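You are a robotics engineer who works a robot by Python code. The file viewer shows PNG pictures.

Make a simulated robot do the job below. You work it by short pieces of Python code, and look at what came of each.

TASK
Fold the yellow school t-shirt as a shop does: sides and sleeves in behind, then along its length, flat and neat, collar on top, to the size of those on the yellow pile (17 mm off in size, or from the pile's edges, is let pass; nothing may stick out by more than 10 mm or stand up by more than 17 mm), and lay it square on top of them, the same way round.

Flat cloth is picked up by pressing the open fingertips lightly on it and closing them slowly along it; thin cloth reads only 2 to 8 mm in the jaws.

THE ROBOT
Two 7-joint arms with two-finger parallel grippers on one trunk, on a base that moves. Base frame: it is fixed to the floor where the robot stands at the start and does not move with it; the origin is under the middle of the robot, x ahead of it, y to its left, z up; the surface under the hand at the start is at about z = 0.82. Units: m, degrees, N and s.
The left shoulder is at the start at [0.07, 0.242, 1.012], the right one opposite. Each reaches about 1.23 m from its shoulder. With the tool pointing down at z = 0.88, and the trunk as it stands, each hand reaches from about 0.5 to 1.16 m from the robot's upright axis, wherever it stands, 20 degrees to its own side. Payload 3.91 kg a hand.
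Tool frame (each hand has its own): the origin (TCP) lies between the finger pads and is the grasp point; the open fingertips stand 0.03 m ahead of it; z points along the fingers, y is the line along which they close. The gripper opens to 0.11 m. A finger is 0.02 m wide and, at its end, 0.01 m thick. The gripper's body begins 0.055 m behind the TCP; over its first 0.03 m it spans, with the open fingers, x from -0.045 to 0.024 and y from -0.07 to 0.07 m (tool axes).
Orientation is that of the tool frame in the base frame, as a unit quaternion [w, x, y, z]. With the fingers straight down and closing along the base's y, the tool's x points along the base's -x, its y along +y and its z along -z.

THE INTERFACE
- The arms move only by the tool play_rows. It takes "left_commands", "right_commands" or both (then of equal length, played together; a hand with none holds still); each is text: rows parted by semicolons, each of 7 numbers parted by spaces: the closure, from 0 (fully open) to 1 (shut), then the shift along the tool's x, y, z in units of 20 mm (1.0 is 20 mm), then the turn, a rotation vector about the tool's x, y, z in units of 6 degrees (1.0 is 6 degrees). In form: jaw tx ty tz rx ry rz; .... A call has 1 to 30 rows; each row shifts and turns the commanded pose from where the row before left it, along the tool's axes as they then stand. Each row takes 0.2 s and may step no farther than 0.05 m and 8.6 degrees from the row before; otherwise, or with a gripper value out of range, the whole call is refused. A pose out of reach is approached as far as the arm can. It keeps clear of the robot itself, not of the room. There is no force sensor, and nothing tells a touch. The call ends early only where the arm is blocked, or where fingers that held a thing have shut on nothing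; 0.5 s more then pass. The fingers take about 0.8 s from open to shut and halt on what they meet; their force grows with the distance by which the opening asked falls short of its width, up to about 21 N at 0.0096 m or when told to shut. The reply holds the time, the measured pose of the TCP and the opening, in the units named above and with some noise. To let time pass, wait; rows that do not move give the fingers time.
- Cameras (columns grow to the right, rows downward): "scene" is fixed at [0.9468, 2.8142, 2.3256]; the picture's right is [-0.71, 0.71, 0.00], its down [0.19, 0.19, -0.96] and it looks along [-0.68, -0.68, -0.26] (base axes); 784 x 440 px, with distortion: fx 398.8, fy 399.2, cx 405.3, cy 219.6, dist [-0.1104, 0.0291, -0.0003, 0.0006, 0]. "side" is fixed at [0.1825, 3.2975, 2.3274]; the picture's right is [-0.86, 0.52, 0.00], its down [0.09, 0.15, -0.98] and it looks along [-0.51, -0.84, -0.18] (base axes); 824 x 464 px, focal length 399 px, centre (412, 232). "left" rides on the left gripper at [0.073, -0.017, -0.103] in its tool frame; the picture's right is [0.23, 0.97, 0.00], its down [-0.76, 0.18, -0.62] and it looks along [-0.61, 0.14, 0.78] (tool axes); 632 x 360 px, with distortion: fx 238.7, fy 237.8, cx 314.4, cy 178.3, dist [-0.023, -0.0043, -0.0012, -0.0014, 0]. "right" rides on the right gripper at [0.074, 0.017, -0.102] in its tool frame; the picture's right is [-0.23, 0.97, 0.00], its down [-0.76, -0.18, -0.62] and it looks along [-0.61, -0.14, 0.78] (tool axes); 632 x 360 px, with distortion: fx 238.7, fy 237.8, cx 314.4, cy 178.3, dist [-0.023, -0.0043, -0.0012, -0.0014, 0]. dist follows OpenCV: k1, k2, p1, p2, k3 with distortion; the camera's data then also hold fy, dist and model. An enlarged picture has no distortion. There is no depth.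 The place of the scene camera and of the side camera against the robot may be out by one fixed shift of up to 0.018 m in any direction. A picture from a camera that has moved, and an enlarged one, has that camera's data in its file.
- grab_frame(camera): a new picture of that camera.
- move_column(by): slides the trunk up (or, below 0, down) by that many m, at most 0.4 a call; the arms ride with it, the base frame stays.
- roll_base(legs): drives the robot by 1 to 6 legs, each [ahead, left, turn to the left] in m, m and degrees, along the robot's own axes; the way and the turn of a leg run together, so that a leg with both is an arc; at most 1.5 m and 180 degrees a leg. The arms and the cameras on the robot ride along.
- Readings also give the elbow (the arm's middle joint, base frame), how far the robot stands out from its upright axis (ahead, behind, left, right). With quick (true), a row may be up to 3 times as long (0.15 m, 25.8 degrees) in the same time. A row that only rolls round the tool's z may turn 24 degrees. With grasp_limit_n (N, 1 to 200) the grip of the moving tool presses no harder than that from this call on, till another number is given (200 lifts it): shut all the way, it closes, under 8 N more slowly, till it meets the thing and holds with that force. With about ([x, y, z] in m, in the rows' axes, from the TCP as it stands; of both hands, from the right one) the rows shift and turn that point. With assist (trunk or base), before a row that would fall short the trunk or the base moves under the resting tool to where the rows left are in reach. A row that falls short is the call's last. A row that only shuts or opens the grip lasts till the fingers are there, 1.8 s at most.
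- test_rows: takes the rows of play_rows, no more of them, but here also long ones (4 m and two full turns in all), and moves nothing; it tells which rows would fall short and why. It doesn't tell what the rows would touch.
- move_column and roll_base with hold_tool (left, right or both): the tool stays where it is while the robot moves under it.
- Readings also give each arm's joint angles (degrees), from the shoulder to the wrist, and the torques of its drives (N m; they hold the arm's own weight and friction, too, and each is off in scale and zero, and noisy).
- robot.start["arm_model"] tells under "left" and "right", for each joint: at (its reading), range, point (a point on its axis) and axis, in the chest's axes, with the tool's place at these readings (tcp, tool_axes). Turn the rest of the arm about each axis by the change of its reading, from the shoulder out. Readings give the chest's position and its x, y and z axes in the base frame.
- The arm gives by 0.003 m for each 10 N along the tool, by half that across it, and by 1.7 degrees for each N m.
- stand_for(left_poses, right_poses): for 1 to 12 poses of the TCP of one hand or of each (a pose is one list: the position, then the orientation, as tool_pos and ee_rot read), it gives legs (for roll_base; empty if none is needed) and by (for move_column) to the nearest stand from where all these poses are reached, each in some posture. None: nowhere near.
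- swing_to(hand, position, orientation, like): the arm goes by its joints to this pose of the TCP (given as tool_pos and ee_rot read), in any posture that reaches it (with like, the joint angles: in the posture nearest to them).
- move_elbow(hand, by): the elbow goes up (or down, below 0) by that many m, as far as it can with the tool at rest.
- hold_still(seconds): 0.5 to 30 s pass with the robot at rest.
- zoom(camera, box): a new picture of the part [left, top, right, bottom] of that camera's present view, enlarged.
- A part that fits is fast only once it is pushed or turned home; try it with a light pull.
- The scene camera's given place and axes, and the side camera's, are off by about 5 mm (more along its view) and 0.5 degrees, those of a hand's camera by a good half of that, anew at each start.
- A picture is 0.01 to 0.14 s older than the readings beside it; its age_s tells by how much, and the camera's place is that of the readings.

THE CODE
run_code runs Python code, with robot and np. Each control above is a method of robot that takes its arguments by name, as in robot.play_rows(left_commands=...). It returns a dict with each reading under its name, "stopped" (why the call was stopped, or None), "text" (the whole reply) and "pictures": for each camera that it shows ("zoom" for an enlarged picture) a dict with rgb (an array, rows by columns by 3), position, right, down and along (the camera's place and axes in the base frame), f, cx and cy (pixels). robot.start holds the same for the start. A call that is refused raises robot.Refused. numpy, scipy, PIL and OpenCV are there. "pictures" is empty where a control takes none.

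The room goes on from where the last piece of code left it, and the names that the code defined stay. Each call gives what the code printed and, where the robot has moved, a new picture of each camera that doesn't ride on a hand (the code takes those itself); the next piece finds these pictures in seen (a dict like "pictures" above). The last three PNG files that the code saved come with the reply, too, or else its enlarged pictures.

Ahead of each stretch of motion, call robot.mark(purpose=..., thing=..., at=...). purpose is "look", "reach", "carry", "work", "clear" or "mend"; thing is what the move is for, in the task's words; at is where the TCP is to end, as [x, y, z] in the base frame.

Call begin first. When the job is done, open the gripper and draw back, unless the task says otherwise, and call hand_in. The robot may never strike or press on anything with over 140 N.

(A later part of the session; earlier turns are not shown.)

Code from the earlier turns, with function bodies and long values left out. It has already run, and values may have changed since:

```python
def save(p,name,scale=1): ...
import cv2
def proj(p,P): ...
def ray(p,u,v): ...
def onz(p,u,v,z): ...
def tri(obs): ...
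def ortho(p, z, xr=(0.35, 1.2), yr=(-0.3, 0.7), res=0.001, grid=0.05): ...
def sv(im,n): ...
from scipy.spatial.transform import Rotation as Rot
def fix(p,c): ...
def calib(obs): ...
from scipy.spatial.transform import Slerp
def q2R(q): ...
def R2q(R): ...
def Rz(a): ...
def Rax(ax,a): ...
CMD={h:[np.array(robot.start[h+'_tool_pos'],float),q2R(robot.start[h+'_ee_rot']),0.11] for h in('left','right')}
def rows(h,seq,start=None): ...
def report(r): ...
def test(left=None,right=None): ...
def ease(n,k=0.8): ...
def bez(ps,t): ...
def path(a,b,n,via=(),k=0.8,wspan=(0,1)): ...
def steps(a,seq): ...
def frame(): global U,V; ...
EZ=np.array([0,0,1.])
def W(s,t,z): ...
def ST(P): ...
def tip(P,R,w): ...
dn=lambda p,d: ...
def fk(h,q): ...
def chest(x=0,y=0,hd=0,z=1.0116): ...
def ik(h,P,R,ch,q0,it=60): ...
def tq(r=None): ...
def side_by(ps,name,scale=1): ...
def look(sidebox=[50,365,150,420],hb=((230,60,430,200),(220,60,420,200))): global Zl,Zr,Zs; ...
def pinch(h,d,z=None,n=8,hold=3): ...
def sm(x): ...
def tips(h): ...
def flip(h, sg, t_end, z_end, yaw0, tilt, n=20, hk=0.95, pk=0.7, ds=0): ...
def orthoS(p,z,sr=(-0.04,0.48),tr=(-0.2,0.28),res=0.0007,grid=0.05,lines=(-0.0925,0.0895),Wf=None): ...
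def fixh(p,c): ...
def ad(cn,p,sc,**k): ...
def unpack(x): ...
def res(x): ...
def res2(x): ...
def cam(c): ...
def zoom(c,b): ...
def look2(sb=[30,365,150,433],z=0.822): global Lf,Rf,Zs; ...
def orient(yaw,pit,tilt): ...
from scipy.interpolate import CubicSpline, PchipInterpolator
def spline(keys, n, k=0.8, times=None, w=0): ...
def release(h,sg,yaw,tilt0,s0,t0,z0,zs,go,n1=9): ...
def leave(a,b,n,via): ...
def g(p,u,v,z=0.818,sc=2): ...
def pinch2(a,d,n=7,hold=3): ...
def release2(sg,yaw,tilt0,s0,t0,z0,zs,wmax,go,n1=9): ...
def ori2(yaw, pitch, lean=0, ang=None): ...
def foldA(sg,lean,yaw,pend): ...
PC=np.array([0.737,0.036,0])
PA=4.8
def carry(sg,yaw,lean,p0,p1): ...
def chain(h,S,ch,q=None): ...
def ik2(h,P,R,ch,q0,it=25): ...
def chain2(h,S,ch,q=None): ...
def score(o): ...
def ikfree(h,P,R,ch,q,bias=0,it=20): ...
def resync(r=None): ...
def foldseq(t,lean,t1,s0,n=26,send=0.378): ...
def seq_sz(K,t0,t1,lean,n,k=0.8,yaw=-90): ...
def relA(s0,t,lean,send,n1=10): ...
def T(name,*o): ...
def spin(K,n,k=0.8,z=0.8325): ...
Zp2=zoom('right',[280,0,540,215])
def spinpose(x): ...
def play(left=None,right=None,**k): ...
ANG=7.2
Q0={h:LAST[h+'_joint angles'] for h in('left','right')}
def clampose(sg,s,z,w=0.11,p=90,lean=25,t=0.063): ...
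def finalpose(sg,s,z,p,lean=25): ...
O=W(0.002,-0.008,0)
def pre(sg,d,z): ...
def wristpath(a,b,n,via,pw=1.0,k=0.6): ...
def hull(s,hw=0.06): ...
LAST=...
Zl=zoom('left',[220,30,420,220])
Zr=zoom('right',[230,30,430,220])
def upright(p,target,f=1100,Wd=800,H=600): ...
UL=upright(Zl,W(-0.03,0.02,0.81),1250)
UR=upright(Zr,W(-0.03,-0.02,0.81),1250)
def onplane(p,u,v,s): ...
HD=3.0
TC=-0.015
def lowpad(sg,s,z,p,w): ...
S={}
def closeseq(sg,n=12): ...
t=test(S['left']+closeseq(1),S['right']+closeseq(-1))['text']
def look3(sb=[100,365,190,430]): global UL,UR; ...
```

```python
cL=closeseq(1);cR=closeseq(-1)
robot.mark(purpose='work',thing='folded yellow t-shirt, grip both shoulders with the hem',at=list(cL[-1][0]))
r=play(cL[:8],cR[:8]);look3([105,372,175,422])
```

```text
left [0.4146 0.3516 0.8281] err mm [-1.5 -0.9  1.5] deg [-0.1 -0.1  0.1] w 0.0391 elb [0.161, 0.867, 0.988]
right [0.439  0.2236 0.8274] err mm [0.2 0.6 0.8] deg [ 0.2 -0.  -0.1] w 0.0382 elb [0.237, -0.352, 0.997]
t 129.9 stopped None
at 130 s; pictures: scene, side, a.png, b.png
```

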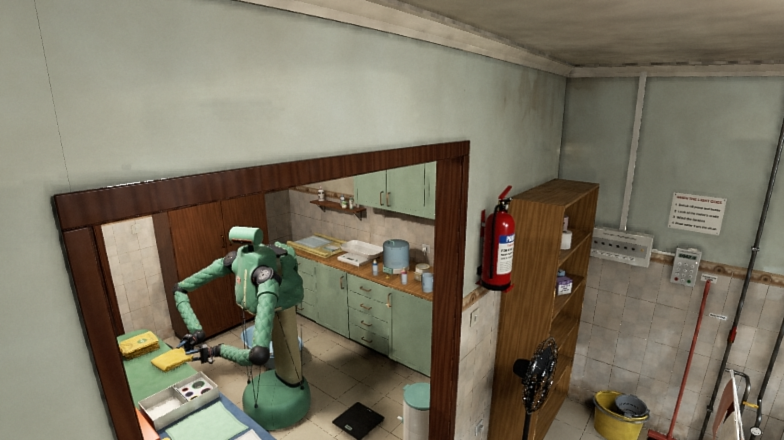

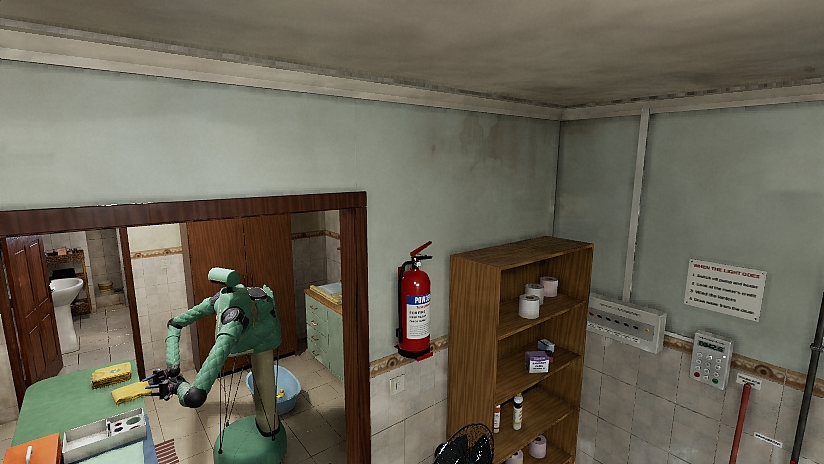

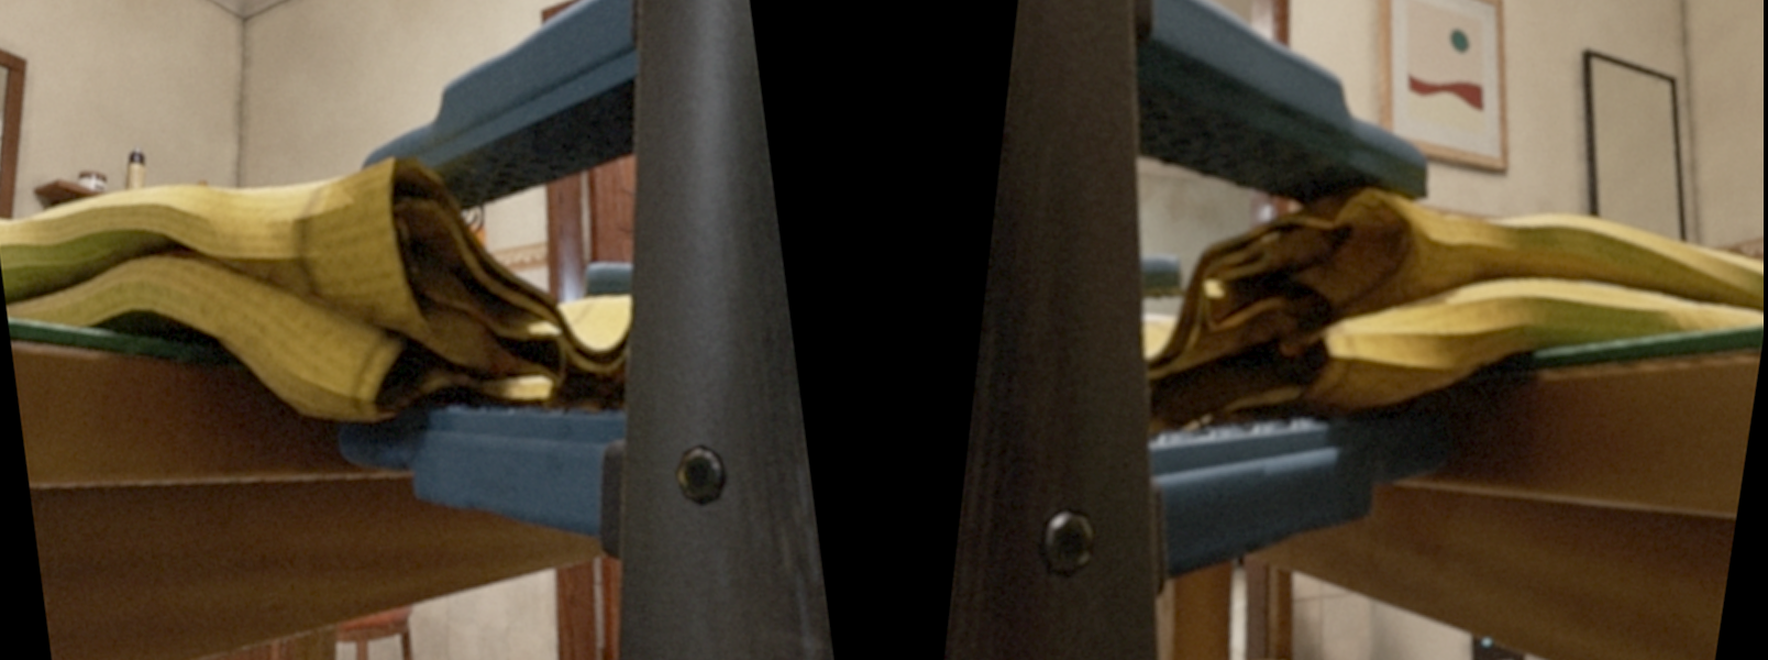

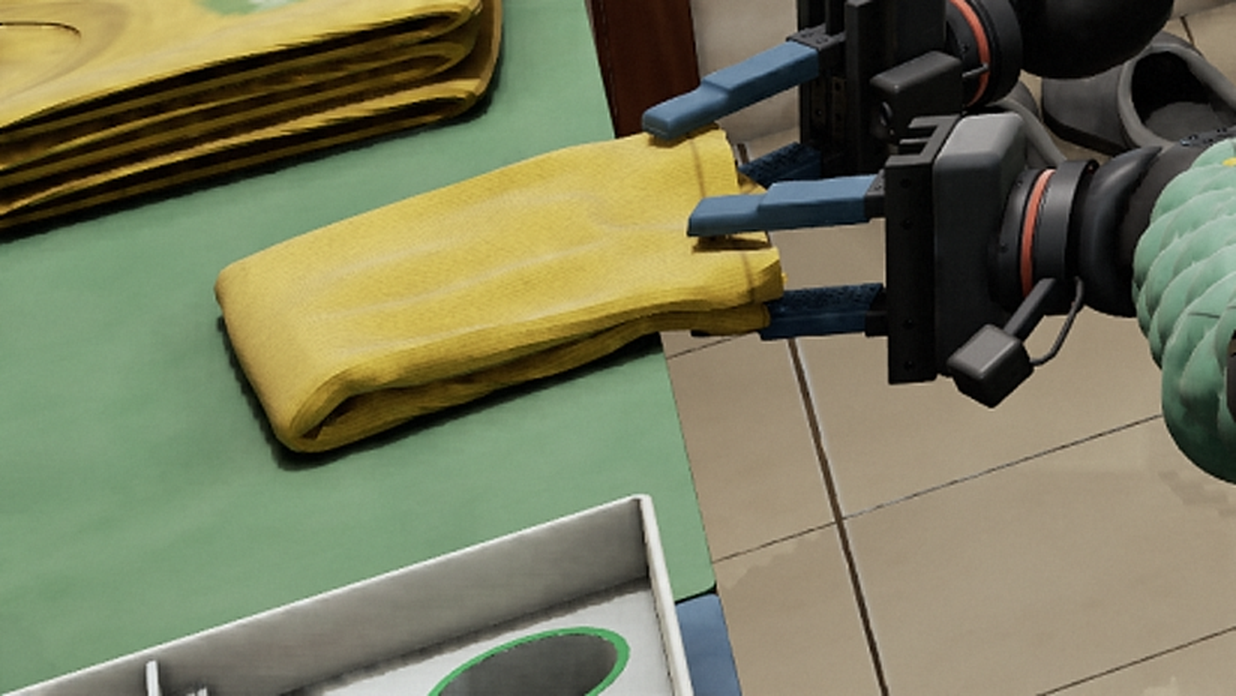

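```python
r=play(cL[8:],cR[8:]);print(r['text']);look3()
```

```text
left [0.4174 0.3519 0.8262] err mm [-1.1 -1.   1.2] deg [ 0.1 -0.2  0.2] w 0.0079 elb [0.161, 0.869, 0.992]
right [0.441  0.2235 0.8249] err mm [-0.2  0.1 -0.1] deg [-0.1  0.  -0.1] w 0.0085 elb [0.241, -0.353, 1.005]
t 131.5 stopped None
time: 131.5
left_tool_pos: [0.4174, 0.3519, 0.8262]
left_ee_rot: [0.56, 0.559, 0.431, 0.434]
left_grip_width: 0.0079
left_joint angles: [53.1, 45.5, -105.0, 124.5, -52.7, -71.6, 16.8]
left_joint torques: [28.96, 7.47, 8.69, 13.81, -0.74, -0.42, -0.11]
left_elbow: [0.161, 0.869, 0.992]
right_tool_pos: [0.441, 0.2235, 0.8249]
right_ee_rot: [-0.627, 0.628, -0.326, 0.326]
right_grip_width: 0.0085
right_joint angles: [53.3, 48.2, -102.7, 122.5, -57.2, -55.7, 21.4]
right_joint torques: [29.13, 11.1, 12.86, 11.56, -0.79, -0.7, 0.09]
right_elbow: [0.241, -0.353, 1.005]
left joints allow a turn about the tool's z of: [210.0, -290.0]
right joints allow a turn about the tool's z of: [310.0, -210.0]
trunk travel left (down, up): [-0.687, 0.253]
robot x, y, heading: [-0.1799, 0.2345, 4.4]
stands out: [0.65, 0.27, 0.69, 0.71]
chest position: [-0.1692, 0.2383, 1.2421]
chest axes: [[0.9971, 0.0751, -0.0093], [-0.0751, 0.9972, 0.0008], [0.0093, -0.0001, 1.0]]
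at 132 s; pictures: scene, side, a.png, b.png
```

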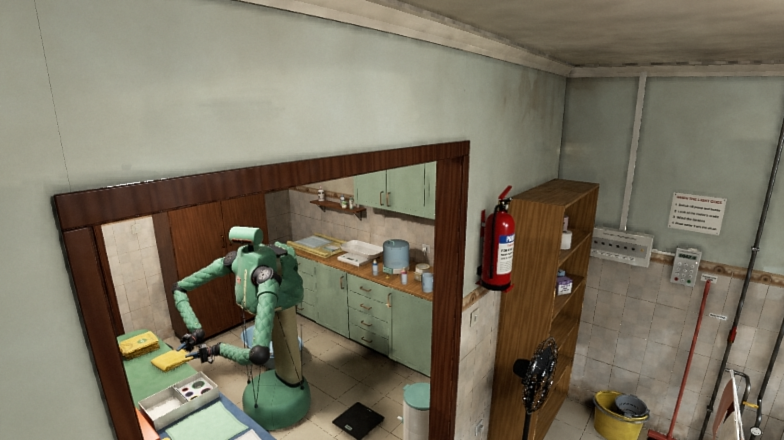

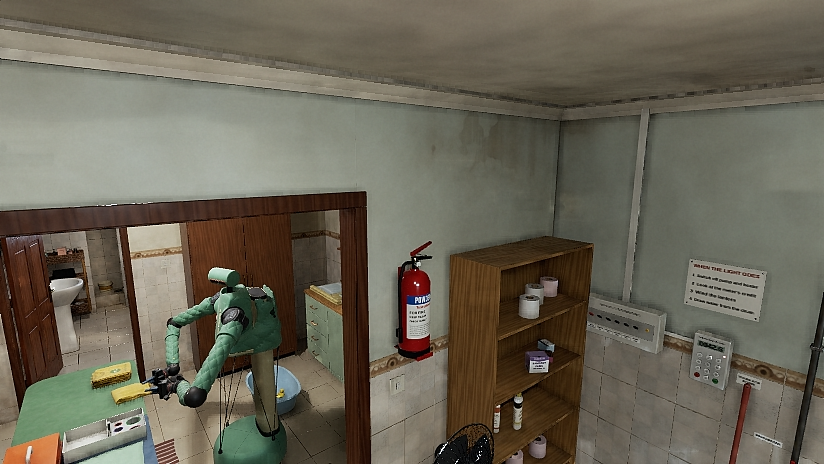

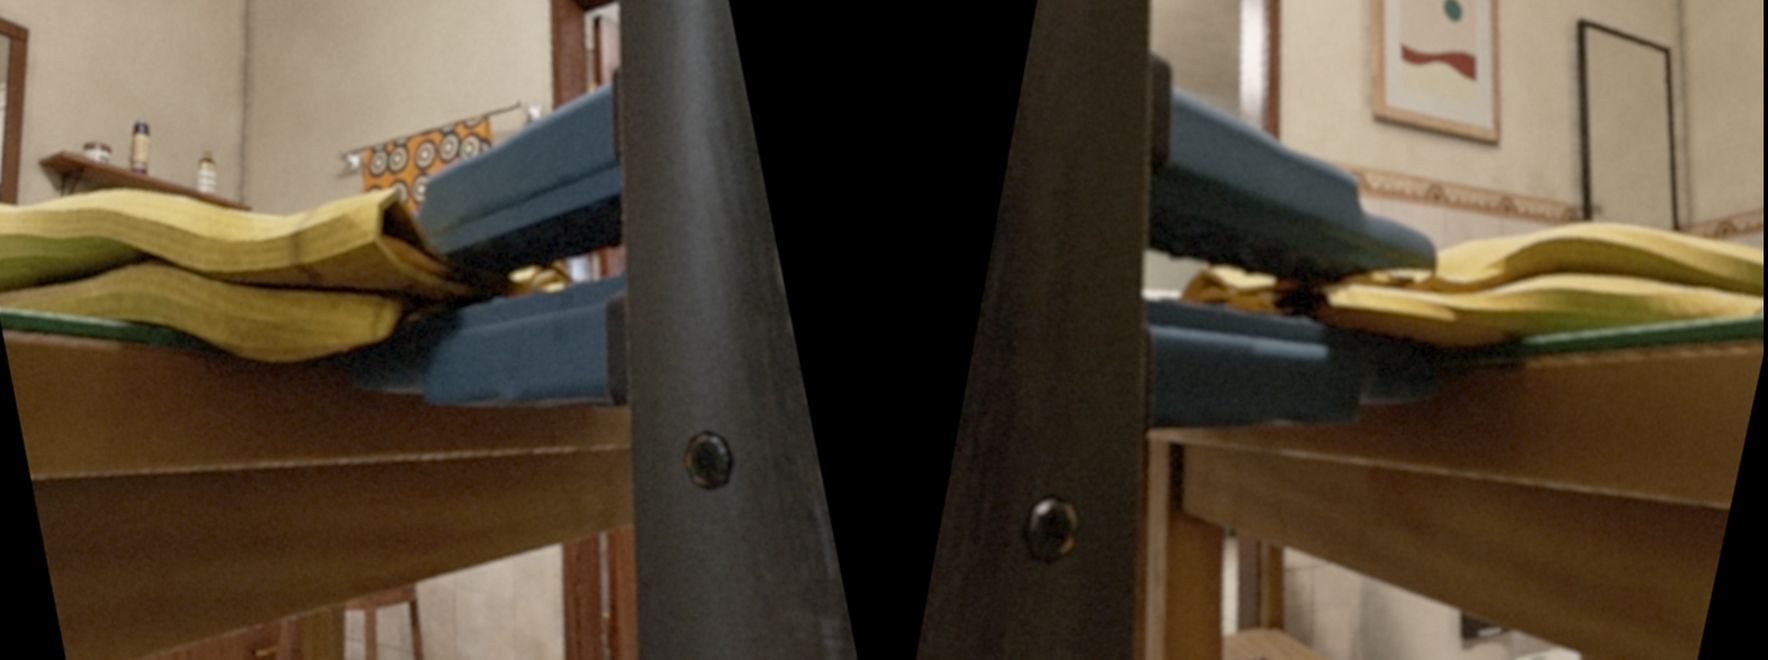

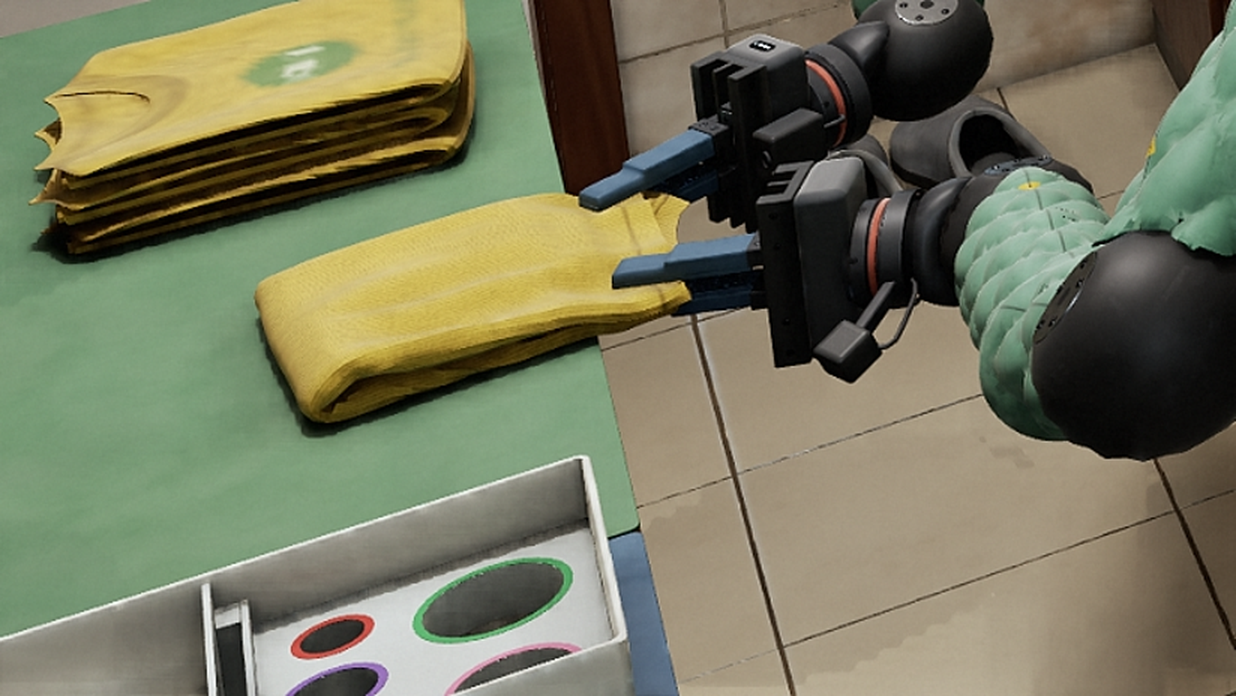

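```python
tl,tr=tips('left'),tips('right');C0=(tl+tr)/2;HS=np.linalg.norm(tl-tr)/2
A0=np.degrees(np.arctan2(-(tl-tr)[0],(tl-tr)[1]));print(tl,tr,C0,HS,A0)
def pair(C,ang,p,w=0,lean=25,hs=None):
    hs=HS if hs is None else hs
    return [tip(np.asarray(C)+sg*hs*Rz(ang).apply([0,1,0]),ori2(-90*sg,p,sg*lean,ang),w) for sg in(1,-1)]
a,b=pair(C0,A0,90)
print(np.degrees((a[1].inv()*CMD['left'][1]).magnitude()),np.degrees((b[1].inv()*CMD['right'][1]).magnitude()),a[0]-CMD['left'][0],b[0]-CMD['right'][0])
Ua=Rz(A0).apply([1,0,0])
def liftseq(n,send,zend):
    S=[]
    for t in ease(n,0.8):
        P=bez([np.array([0,0]),np.array([0,0.11]),np.array([send,0.17]),np.array([send,zend])],t)
        d=np.array([0.185,0.0])-P
        p=np.degrees(np.arctan2(max(d[0],0),-d[1]+1e-9))
        p=90*(1-sm(min(1,t*1.0)))*0.5+45*(1-t)
        S.append((P,p))
    return S
S=liftseq(20,0.07,0.275)
for P,p in S: print(P.round(3),round(p,1),'dist',round(np.hypot(0.185-P[0],P[1]),3),'dir',round(np.degrees(np.arctan2(0.185-P[0],P[1])),1))
lL,lR=zip(*[pair(C0+P[0]*Ua+P[1]*EZ,A0,p) for P,p in S])
print(steps(CMD['left'],lL));print(test(lL,lR)['text'])
print(Q0)
```

```text
[0.44746571 0.34522544 0.825     ] [0.4657116  0.24068795 0.825     ] [0.45658866 0.2929567  0.825     ] 0.05305892950295924 9.900629337395305
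0.29937066260469125 0.2993706626046944 [4.04368920e-05 1.51444378e-04 0.00000000e+00] [-9.00207910e-05  1.28323026e-04  0.00000000e+00]
[0.    0.005] 89.3 dist 0.185 dir 88.5
[0.    0.013] 88.0 dist 0.185 dir 86.0
[0.001 0.024] 86.0 dist 0.185 dir 82.7
[0.003 0.037] 83.1 dist 0.186 dir 78.7
[0.005 0.051] 79.1 dist 0.187 dir 74.0
[0.009 0.068] 74.1 dist 0.189 dir 69.0
[0.014 0.085] 68.0 dist 0.191 dir 63.6
[0.02  0.103] 60.9 dist 0.194 dir 58.0
[0.027 0.121] 53.1 dist 0.199 dir 52.5
[0.035 0.139] 45.0 dist 0.205 dir 47.1
[0.043 0.158] 36.9 dist 0.212 dir 42.1
[0.05  0.176] 29.1 dist 0.222 dir 37.6
[0.056 0.193] 22.0 dist 0.232 dir 33.8
[0.061 0.21 ] 15.9 dist 0.244 dir 30.6
[0.065 0.226] 10.9 dist 0.256 dir 28.0
[0.067 0.24 ] 6.9 dist 0.267 dir 26.1
[0.069 0.253] 4.0 dist 0.278 dir 24.7
[0.07  0.263] 2.0 dist 0.287 dir 23.7
[0.07 0.27] 0.7 dist 0.294 dir 23.1
[0.07  0.275] 0.0 dist 0.298 dir 22.7
(np.float64(0.0235), np.float64(8.13))
every row is in reach
{'left': [108.2, 33.8, -119.6, 127.9, 90.1, -65.7, -52.1], 'right': [117.8, 60.8, -124.4, 135.1, -84.1, 64.3, -20.7]}
at 132 s; pictures: scene, side
```

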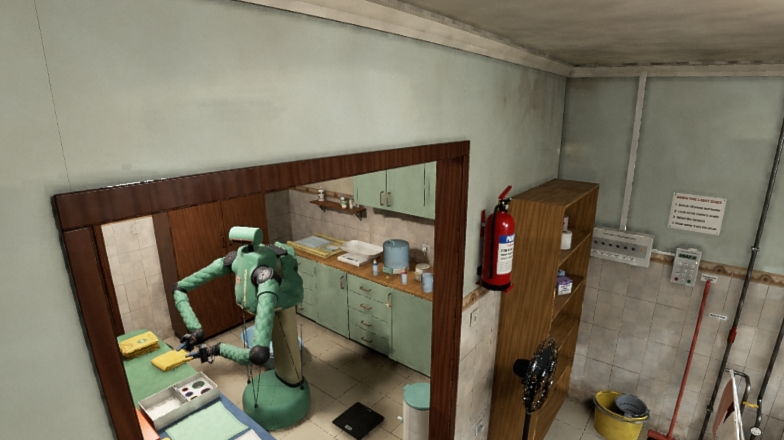

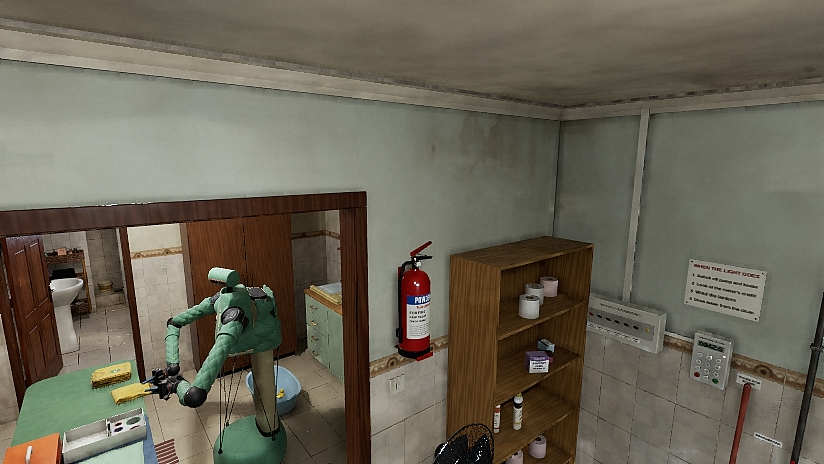

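```python
qn={h:np.array(LAST[h+'_joint angles']) for h in('left','right')}
ch0=(-0.18,0.2345,4.4,1.242)
qe={}
for h,Sq in(('left',lL),('right',lR)):
    o=chain2(h,[CMD[h]]+list(Sq[1::2]),ch0,qn[h]);qe[h]=o[-1][3];print(h,[(round(e,3),round(m),j) for e,m,j,_,_ in o],qe[h].round(0))
Up=Rz(PA).apply([1,0,0]);Vp=Rz(PA).apply([0,1,0]);print(PC,PA)
def PW(s,t,z): return np.array([PC[0],PC[1],0])+s*Up+t*Vp+z*EZ
Cend=C0+0.07*Ua+0.275*EZ
def moved(P,ch1):
    d=Rz(ch1[2]-ch0[2]);return np.array([ch1[0],ch1[1],0])+d.apply(P-np.array([ch0[0],ch0[1],0]))
for ch1 in [(-0.18,0.0,4,1.242),(-0.14,0.0,4,1.242),(-0.10,0.0,4,1.242),(-0.05,0.0,4,1.242),(0,0,4,1.242),(-0.1,0.08,4,1.242),(-0.1,0.08,-3,1.242),(-0.1,0.0,4,1.32),(-0.05,0.0,4,1.32),(-0.05,0.0,4,1.15),(-0.1,-0.06,4,1.242)]:
    seq=[pair(moved(Cend,ch1),A0+ch1[2]-ch0[2],0),pair(PW(-0.19,0,1.08),PA,0),pair(PW(-0.13,0,1.0),PA,-25),pair(PW(-0.06,0,0.93),PA,-45),pair(PW(-0.03,0,0.89),PA,-55),pair(PW(-0.03,0,0.89),PA,-65),pair(PW(-0.03,0,0.89),PA,-75),pair(PW(0.03,0,0.92),PA,-65)]
    print(ch1,moved(Cend,ch1).round(3))
    for i,h in enumerate(('left','right')):
        o=chain2(h,[s[i] for s in seq],ch1,qe[h]);print('  ',h,[(round(e*1000),round(m),j) for e,m,j,_,_ in o],o[5][3].round(0))
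```

```text
left [(np.float64(0.0), 21, 4), (np.float64(0.0), 19, 4), (np.float64(0.0), 15, 4), (np.float64(0.0), 11, 4), (np.float64(0.0), 9, 4), (np.float64(0.0), 10, 4), (np.float64(0.0), 16, 4), (np.float64(0.0), 22, 4), (np.float64(0.0), 27, 4), (np.float64(0.0), 29, 4), (np.float64(0.0), 30, 4)] [ 94.  46. -88. 114. 102. -69. -18.]
right [(np.float64(0.0), 23, 4), (np.float64(0.0), 21, 4), (np.float64(0.0), 17, 4), (np.float64(0.0), 14, 4), (np.float64(0.0), 12, 4), (np.float64(0.0), 14, 4), (np.float64(0.0), 19, 4), (np.float64(0.0), 26, 4), (np.float64(0.0), 31, 4), (np.float64(0.0), 34, 4), (np.float64(0.0), 35, 4)] [ 104.   41. -101.  109.  113.  -63.  -33.]
[0.737 0.036 0.   ] 4.8
(-0.18, 0.0, 4, 1.242) [0.526 0.066 1.1  ]
   left [(0, 30, 4), (0, 35, 4), (0, 34, 6), (0, 17, 6), (0, 6, 6), (0, -7, 6), (19, -20, 6), (50, -15, 6)] [  77.    2.  -98.   19.  144. -122.  -48.]
   right [(0, 35, 4), (0, 35, 4), (0, 34, 5), (0, 18, 6), (0, 4, 6), (0, -9, 6), (20, -22, 6), (51, -18, 6)] [  77.    5. -101.   20.  144. -124.  -52.]
(-0.14, 0.0, 4, 1.242) [0.566 0.066 1.1  ]
   left [(0, 30, 4), (0, 30, 4), (0, 36, 6), (0, 21, 6), (0, 12, 6), (0, 3, 6), (0, -6, 6), (8, -10, 6)] [  77.   13.  -97.   41.  146. -112.  -41.]
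   right [(0, 35, 4), (0, 29, 4), (0, 35, 5), (0, 22, 6), (0, 11, 6), (0, 1, 6), (0, -9, 6), (8, -12, 6)] [  78.   15. -101.   41.  147. -114.  -44.]
(-0.1, 0.0, 4, 1.242) [0.606 0.066 1.1  ]
   left [(0, 30, 4), (0, 24, 4), (0, 38, 6), (0, 24, 6), (0, 16, 6), (0, 9, 6), (0, 1, 6), (0, -1, 6)] [  77.   19.  -96.   54.  146. -106.  -37.]
   right [(0, 35, 4), (0, 24, 4), (0, 36, 5), (0, 24, 5), (0, 15, 6), (0, 7, 6), (0, -2, 6), (0, -3, 6)] [  78.   21. -100.   54.  147. -108.  -40.]
(-0.05, 0.0, 4, 1.242) [0.656 0.066 1.1  ]
   left [(0, 30, 4), (0, 18, 4), (0, 37, 4), (0, 28, 6), (0, 21, 6), (0, 14, 6), (0, 7, 6), (0, 6, 6)] [  75.   24.  -94.   66.  145. -101.  -33.]
   right [(0, 35, 4), (0, 18, 4), (0, 37, 4), (0, 24, 5), (0, 21, 6), (0, 12, 6), (0, 5, 6), (0, 4, 6)] [  78.   26.  -99.   66.  147. -103.  -36.]
(0, 0, 4, 1.242) [0.706 0.066 1.1  ]
   left [(0, 30, 4), (0, 12, 4), (0, 30, 4), (0, 32, 6), (0, 24, 6), (0, 19, 6), (0, 12, 6), (0, 12, 6)] [ 74.  29. -93.  76. 143. -96. -29.]
   right [(0, 35, 4), (0, 11, 4), (0, 30, 4), (0, 25, 5), (0, 21, 5), (0, 17, 6), (0, 10, 6), (0, 10, 6)] [ 77.  30. -98.  76. 146. -98. -33.]
(-0.1, 0.08, 4, 1.242) [0.606 0.146 1.1  ]
   left [(0, 30, 4), (0, 27, 4), (0, 40, 6), (0, 26, 6), (0, 18, 6), (0, 11, 6), (0, 3, 6), (0, 1, 6)] [  75.   13.  -93.   52.  144. -104.  -33.]
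   right [(0, 35, 4), (0, 23, 4), (0, 36, 5), (0, 24, 5), (0, 14, 6), (0, 5, 6), (0, -4, 6), (0, -4, 6)] [  80.   26. -104.   56.  148. -110.  -44.]
(-0.1, 0.08, -3, 1.242) [0.609 0.059 1.1  ]
   left [(0, 30, 4), (0, 23, 4), (0, 42, 4), (0, 29, 6), (0, 21, 6), (0, 14, 6), (0, 7, 6), (0, 6, 6)] [  74.   24.  -91.   60.  144. -101.  -31.]
   right [(0, 35, 4), (0, 27, 4), (0, 35, 5), (0, 21, 6), (0, 11, 6), (0, 1, 6), (0, -8, 6), (0, -11, 6)] [  80.   15. -105.   48.  148. -114.  -46.]
(-0.1, 0.0, 4, 1.32) [0.606 0.066 1.1  ]
   left [(0, 30, 4), (0, 24, 4), (0, 42, 6), (0, 26, 6), (0, 17, 6), (0, 9, 6), (0, -1, 6), (0, -3, 6)] [  73.   15.  -99.   46.  144. -106.  -43.]
   right [(0, 35, 4), (0, 24, 4), (0, 39, 5), (0, 25, 5), (0, 17, 6), (0, 7, 6), (0, -3, 6), (0, -5, 6)] [  75.   17. -103.   46.  146. -108.  -47.]
(-0.05, 0.0, 4, 1.32) [0.656 0.066 1.1  ]
   left [(0, 30, 4), (0, 18, 4), (0, 39, 4), (0, 30, 6), (0, 21, 6), (0, 15, 6), (0, 7, 6), (0, 7, 6)] [  72.   22.  -97.   60.  143. -100.  -39.]
   right [(0, 35, 4), (0, 18, 4), (0, 39, 4), (0, 26, 5), (0, 22, 5), (0, 13, 6), (0, 4, 6), (0, 5, 6)] [  74.   23. -102.   60.  145. -102.  -42.]
(-0.05, 0.0, 4, 1.15) [0.656 0.066 1.1  ]
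   left [(0, 32, 4), (0, 20, 4), (0, 36, 6), (0, 25, 6), (0, 19, 6), (0, 13, 6), (0, 7, 6), (0, 5, 6)] [  79.   27.  -90.   71.  147. -102.  -26.]
   right [(0, 37, 4), (0, 19, 4), (0, 33, 5), (0, 22, 5), (0, 18, 6), (0, 11, 6), (0, 4, 6), (0, 2, 6)] [  82.   28.  -95.   71.  149. -104.  -30.]
(-0.1, -0.06, 4, 1.242) [0.606 0.006 1.1  ]
   left [(0, 30, 4), (0, 24, 4), (0, 36, 6), (0, 22, 6), (0, 15, 6), (0, 7, 6), (0, -2, 6), (0, -3, 6)] [  78.   22.  -98.   54.  146. -108.  -40.]
   right [(0, 35, 4), (0, 26, 4), (0, 36, 5), (0, 24, 5), (0, 16, 6), (0, 7, 6), (0, -1, 6), (0, -3, 6)] [  77.   16.  -98.   51.  146. -108.  -38.]
at 132 s; pictures: none, as the robot has not moved
```

```python
A0=10.2
def liftseq(n):
    S=[]
    for t in ease(n,0.8):
        P=bez([np.array([0,0]),np.array([0,0.10]),np.array([0.07,0.17]),np.array([0.035,0.285])],t)
        p=90*(1-sm(min(1,t*1.0)))*0.5+45*(1-t)
        S.append((P,p))
    return S
S=liftseq(21)
lL,lR=zip(*[pair(C0+P[0]*Ua+P[1]*EZ,A0,p) for P,p in S])
print(steps(CMD['left'],lL));tx=test(lL,lR)['text'];print(tx)
if tx.startswith('every'):
    robot.mark(purpose='carry',thing='yellow school t-shirt',at=[float(x) for x in (lL[-1][0]+lR[-1][0])/2])
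    r=play(lL,lR);print(r['text'])
    Zs=zoom('side',[90,330,190,415]);save(Zs,'b.png',1.5);Zc=zoom('scene',[130,305,230,385]);save(Zc,'c.png',1.5)
    side_by([cam('left'),cam('right')],'a.png',1.3)
```

```text
(np.float64(0.0226), np.float64(7.79))
every row is in reach
left [0.4774 0.3639 1.1385] err mm [-2.   0.2  1.3] deg [ 0.1 -0.2  0.2] w 0.0076 elb [0.23, 0.89, 1.27]
right [0.5025 0.2347 1.1377] err mm [-0.2  0.4  0.5] deg [ 0.3 -0.  -0.2] w 0.0083 elb [0.332, -0.315, 1.356]
t 136.1 stopped None
time: 136.1
left_tool_pos: [0.4774, 0.3639, 1.1385]
left_ee_rot: [0.167, 0.625, 0.75, -0.137]
left_grip_width: 0.0076
left_joint angles: [93.6, 47.9, -85.3, 120.2, 100.1, -70.5, -12.1]
left_joint torques: [38.88, 0.87, 12.4, -1.23, 0.64, 0.28, 0.09]
left_elbow: [0.23, 0.89, 1.27]
right_tool_pos: [0.5025, 0.2347, 1.1377]
right_ee_rot: [-0.141, 0.748, -0.627, -0.167]
right_grip_width: 0.0083
right_joint angles: [107.0, 43.7, -102.0, 115.5, 112.4, -62.0, -29.2]
right_joint torques: [40.88, -3.96, 17.39, -2.7, 0.07, 0.1, 0.1]
right_elbow: [0.332, -0.315, 1.356]
left joints allow a turn about the tool's z of: [160.0, -190.0]
right joints allow a turn about the tool's z of: [230.0, -140.0]
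trunk travel left (down, up): [-0.687, 0.253]
robot x, y, heading: [-0.1799, 0.2345, 4.4]
stands out: [0.75, 0.27, 0.7, 0.68]
chest position: [-0.1672, 0.2387, 1.2418]
chest axes: [[0.9971, 0.0752, -0.0109], [-0.0752, 0.9972, 0.0006], [0.011, 0.0002, 0.9999]]
at 136 s; pictures: scene, side, b.png, c.png, a.png
```

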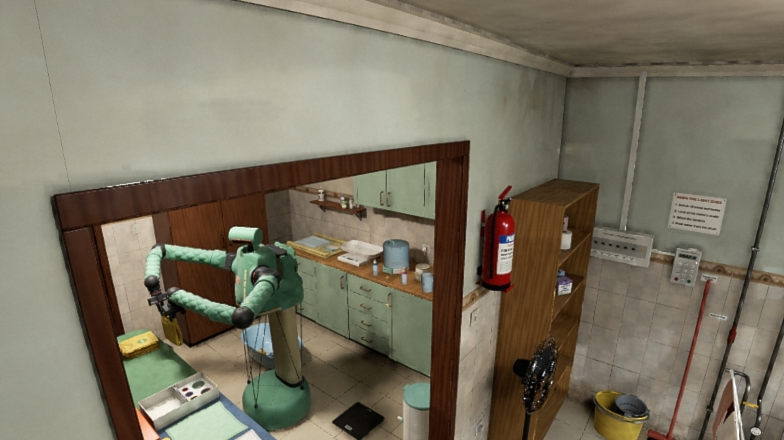

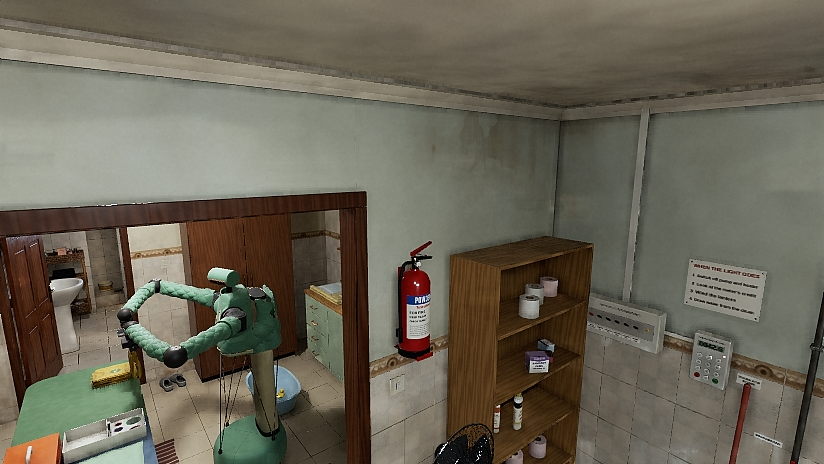

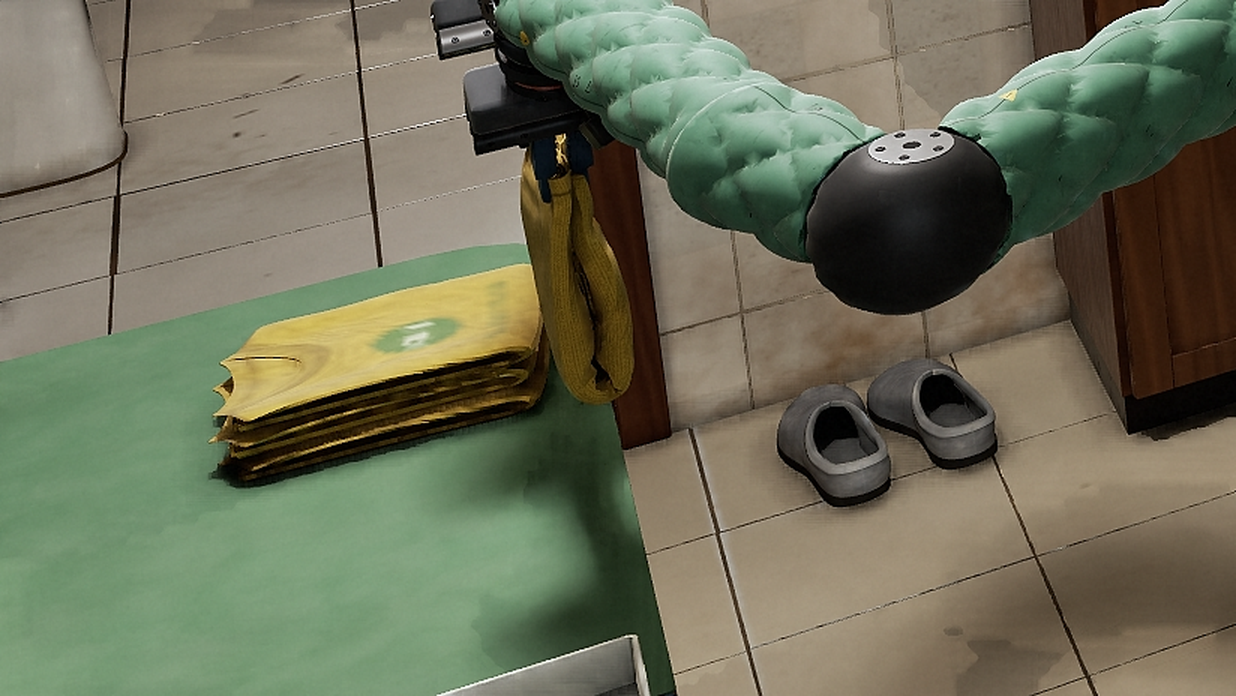

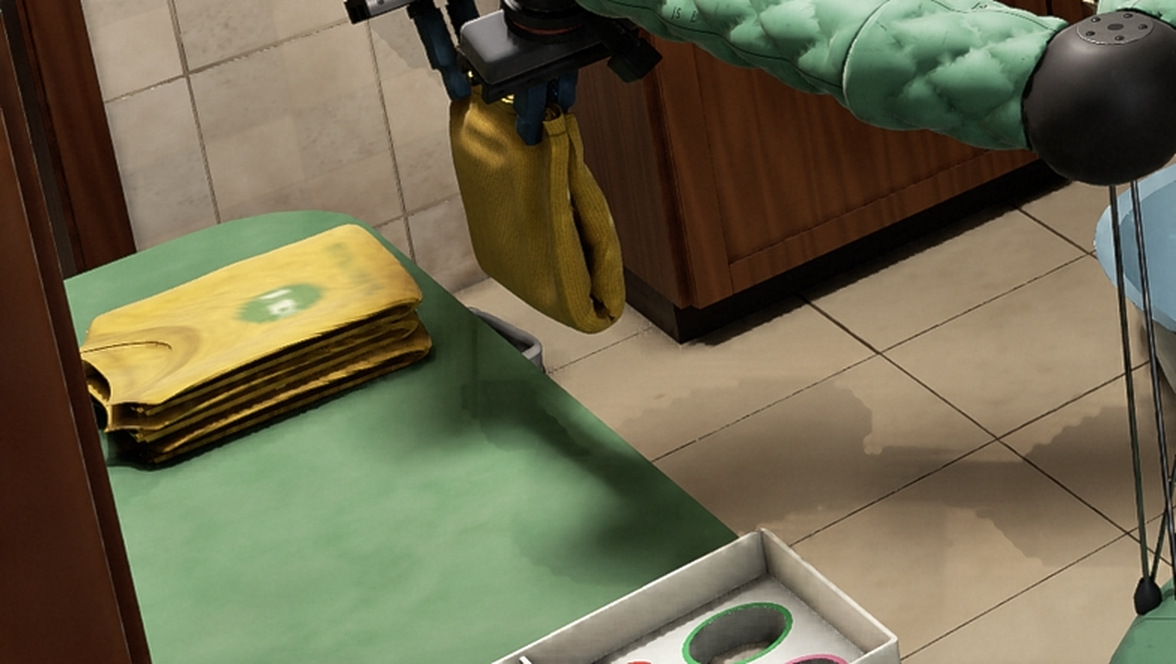

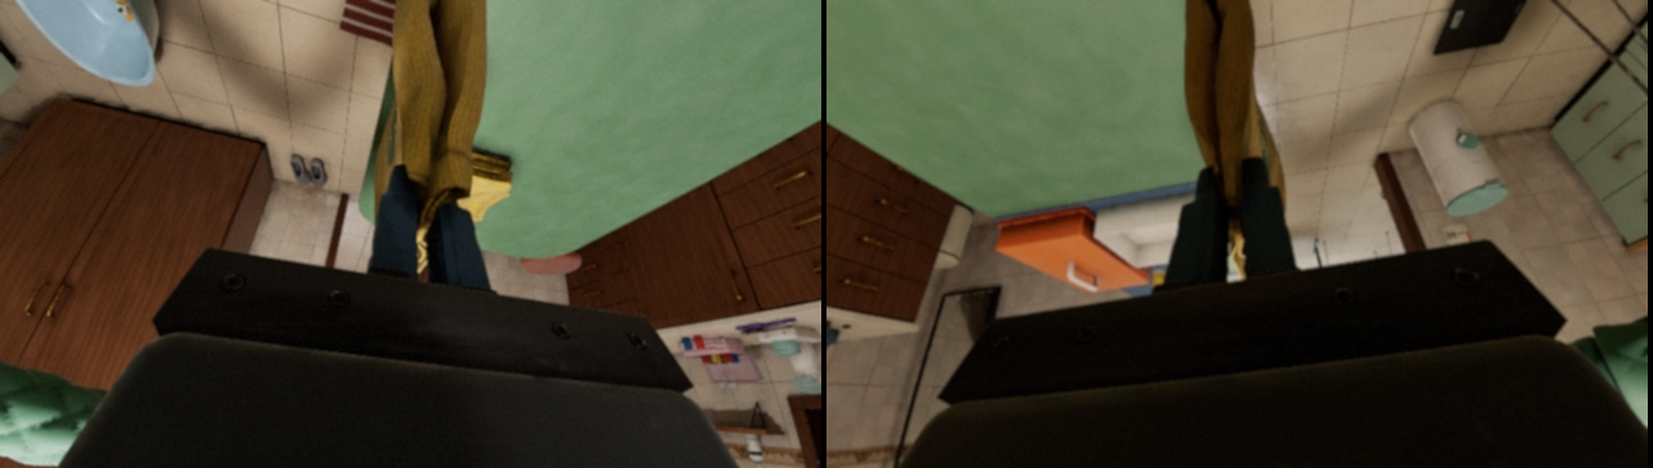

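```python
for nm,(u,v) in dict(door=(645,445),wall=(900,370),ward=(1130,430),slip=(850,500)).items(): print(nm,onz(Zs,u/1.5,v/1.5,0).round(2))
print(onz(Zc,680/1.5,342/1.5,0).round(2))
```

```text
door [ 0.61 -1.43  0.  ]
wall [ 0.33 -1.47 -0.  ]
ward [ 0.08 -1.15  0.  ]
slip [ 0.39 -1.15  0.  ]
[ 0.09 -1.15  0.  ]
at 136 s; pictures: none, as the robot has not moved
```

```python
robot.mark(purpose='carry',thing='yellow school t-shirt',at=[0.60,0.03,1.138])
r=robot.roll_base(legs=[[0.095,-0.246,-2.4]]);LAST=r;print(r['text'])
old={h:list(CMD[h]) for h in CMD};resync()
tl,tr=tips('left'),tips('right');print(tl,tr,np.linalg.norm(tl-tr)/2,np.degrees(np.arctan2(-(tl-tr)[0],(tl-tr)[1])))
Zs=zoom('side',[75,325,155,400]);save(Zs,'b.png',1.5);Zc=zoom('scene',[105,290,185,365]);save(Zc,'c.png',1.5)
Lf=cam('left');Rf=cam('right');side_by([Lf,Rf],'a.png',1.3)
```

```text
time: 139.0
left_tool_pos: [0.5924, 0.0993, 1.1376]
left_ee_rot: [0.163, 0.641, 0.736, -0.144]
left_grip_width: 0.0076
left_joint angles: [93.4, 48.0, -85.2, 120.0, 100.4, -70.4, -12.3]
left_joint torques: [39.6, -1.53, 13.61, -0.04, 0.73, 0.42, -0.22]
left_elbow: [0.366, 0.635, 1.269]
right_tool_pos: [0.6117, -0.031, 1.1371]
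right_ee_rot: [-0.142, 0.735, -0.642, -0.164]
right_grip_width: 0.0083
right_joint angles: [106.9, 43.6, -102.0, 115.4, 112.5, -62.2, -29.3]
right_joint torques: [41.44, -2.46, 17.96, -2.47, 0.03, 0.11, 0.28]
right_elbow: [0.418, -0.572, 1.356]
trunk travel left (down, up): [-0.687, 0.253]
robot x, y, heading: [-0.0707, -0.0004, 1.9]
stands out: [0.75, 0.27, 0.7, 0.68]
chest position: [-0.0576, 0.0004, 1.2417]
chest axes: [[0.9994, 0.0332, -0.0114], [-0.0332, 0.9994, 0.0005], [0.0114, -0.0001, 0.9999]]
[0.59526004 0.08767049 1.10943863] [ 0.61113647 -0.01741358  1.10892516] 0.053138939350550835 8.591449928669988
at 141 s; pictures: scene, side, b.png, c.png, a.png
```

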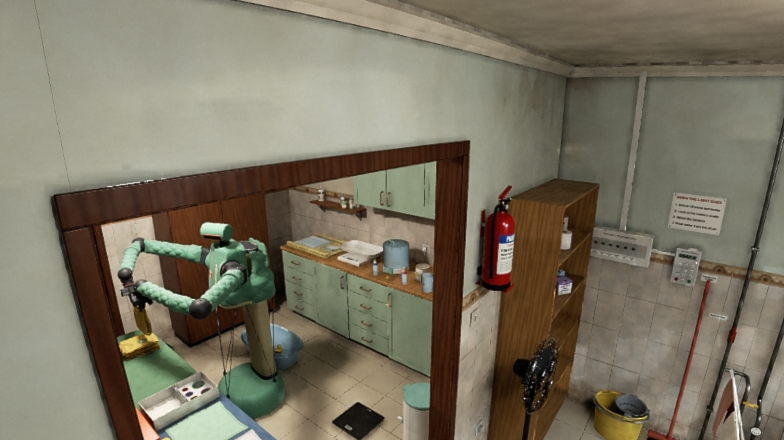

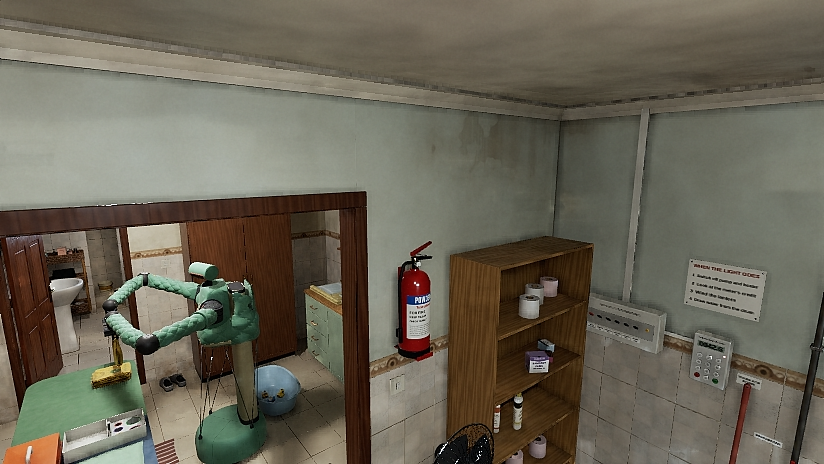

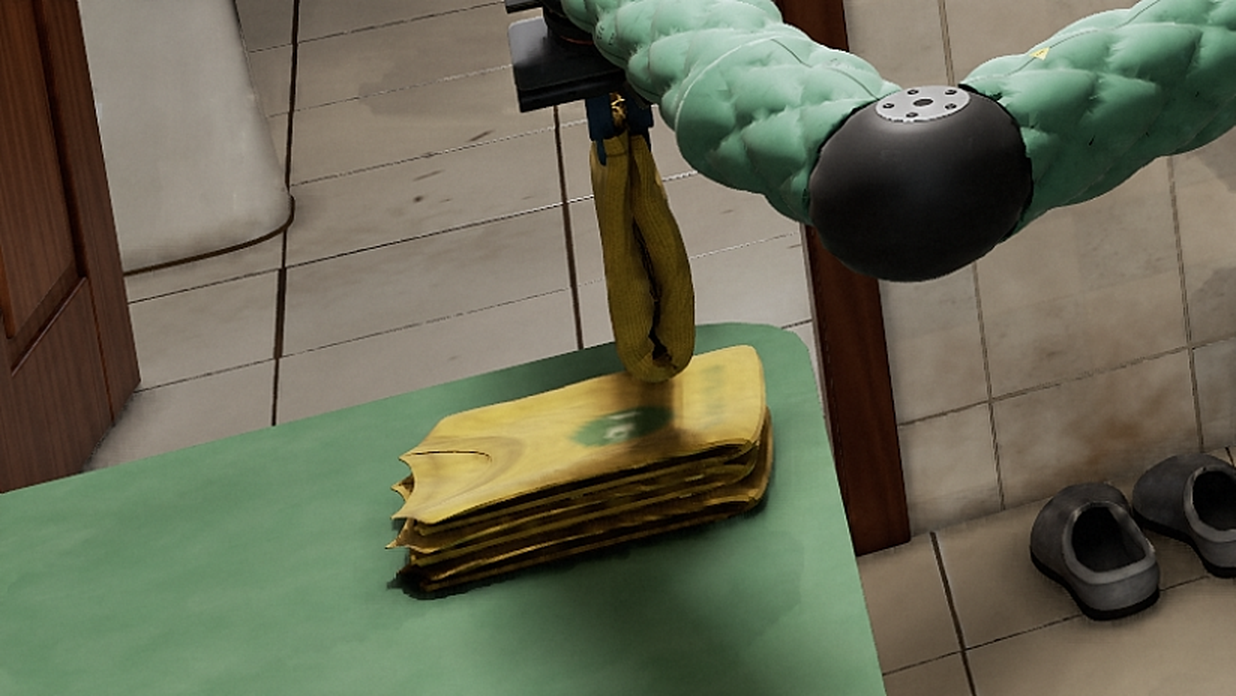

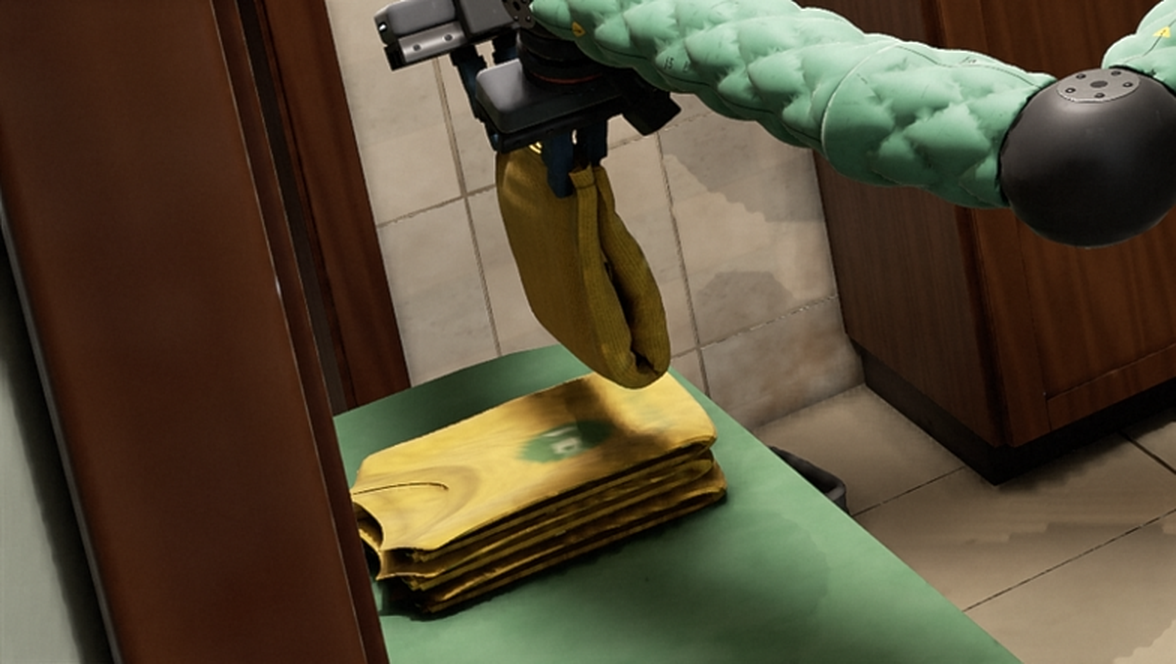

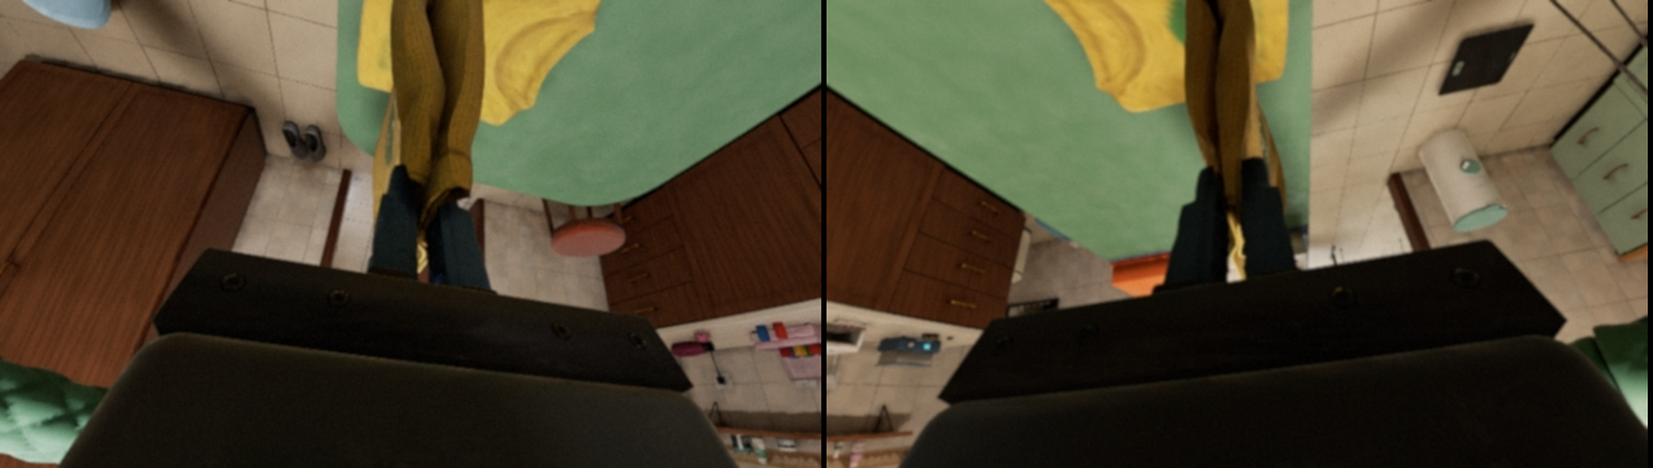

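```python
d=Rz(1.90-4.31)
for h in CMD:
    P=np.array([-0.0576,0.0004,0])+d.apply(old[h][0]-np.array([-0.1672,0.2387,0]));print(h,(P-CMD[h][0]).round(4),np.degrees(((d*old[h][1])*CMD[h][1].inv()).as_rotvec()).round(2))
    CMD[h]=[P,d*old[h][1],0]
Zl=zoom('left',[240,0,500,147]);Zr=zoom('right',[140,0,400,147])
xr,yr=(0.48,0.82),(-0.12,0.18)
side_by([ortho(p,0.872,xr,yr,0.0005) for p in (Zl,Zr,Zp2)],'a.png')
```

```text
left [ 0.0001 -0.0022  0.0006] [ 0.15 -0.15 -0.07]
right [-0.0014 -0.0022  0.0011] [-0.05 -0.11  0.04]
at 142 s; pictures: a.png
```

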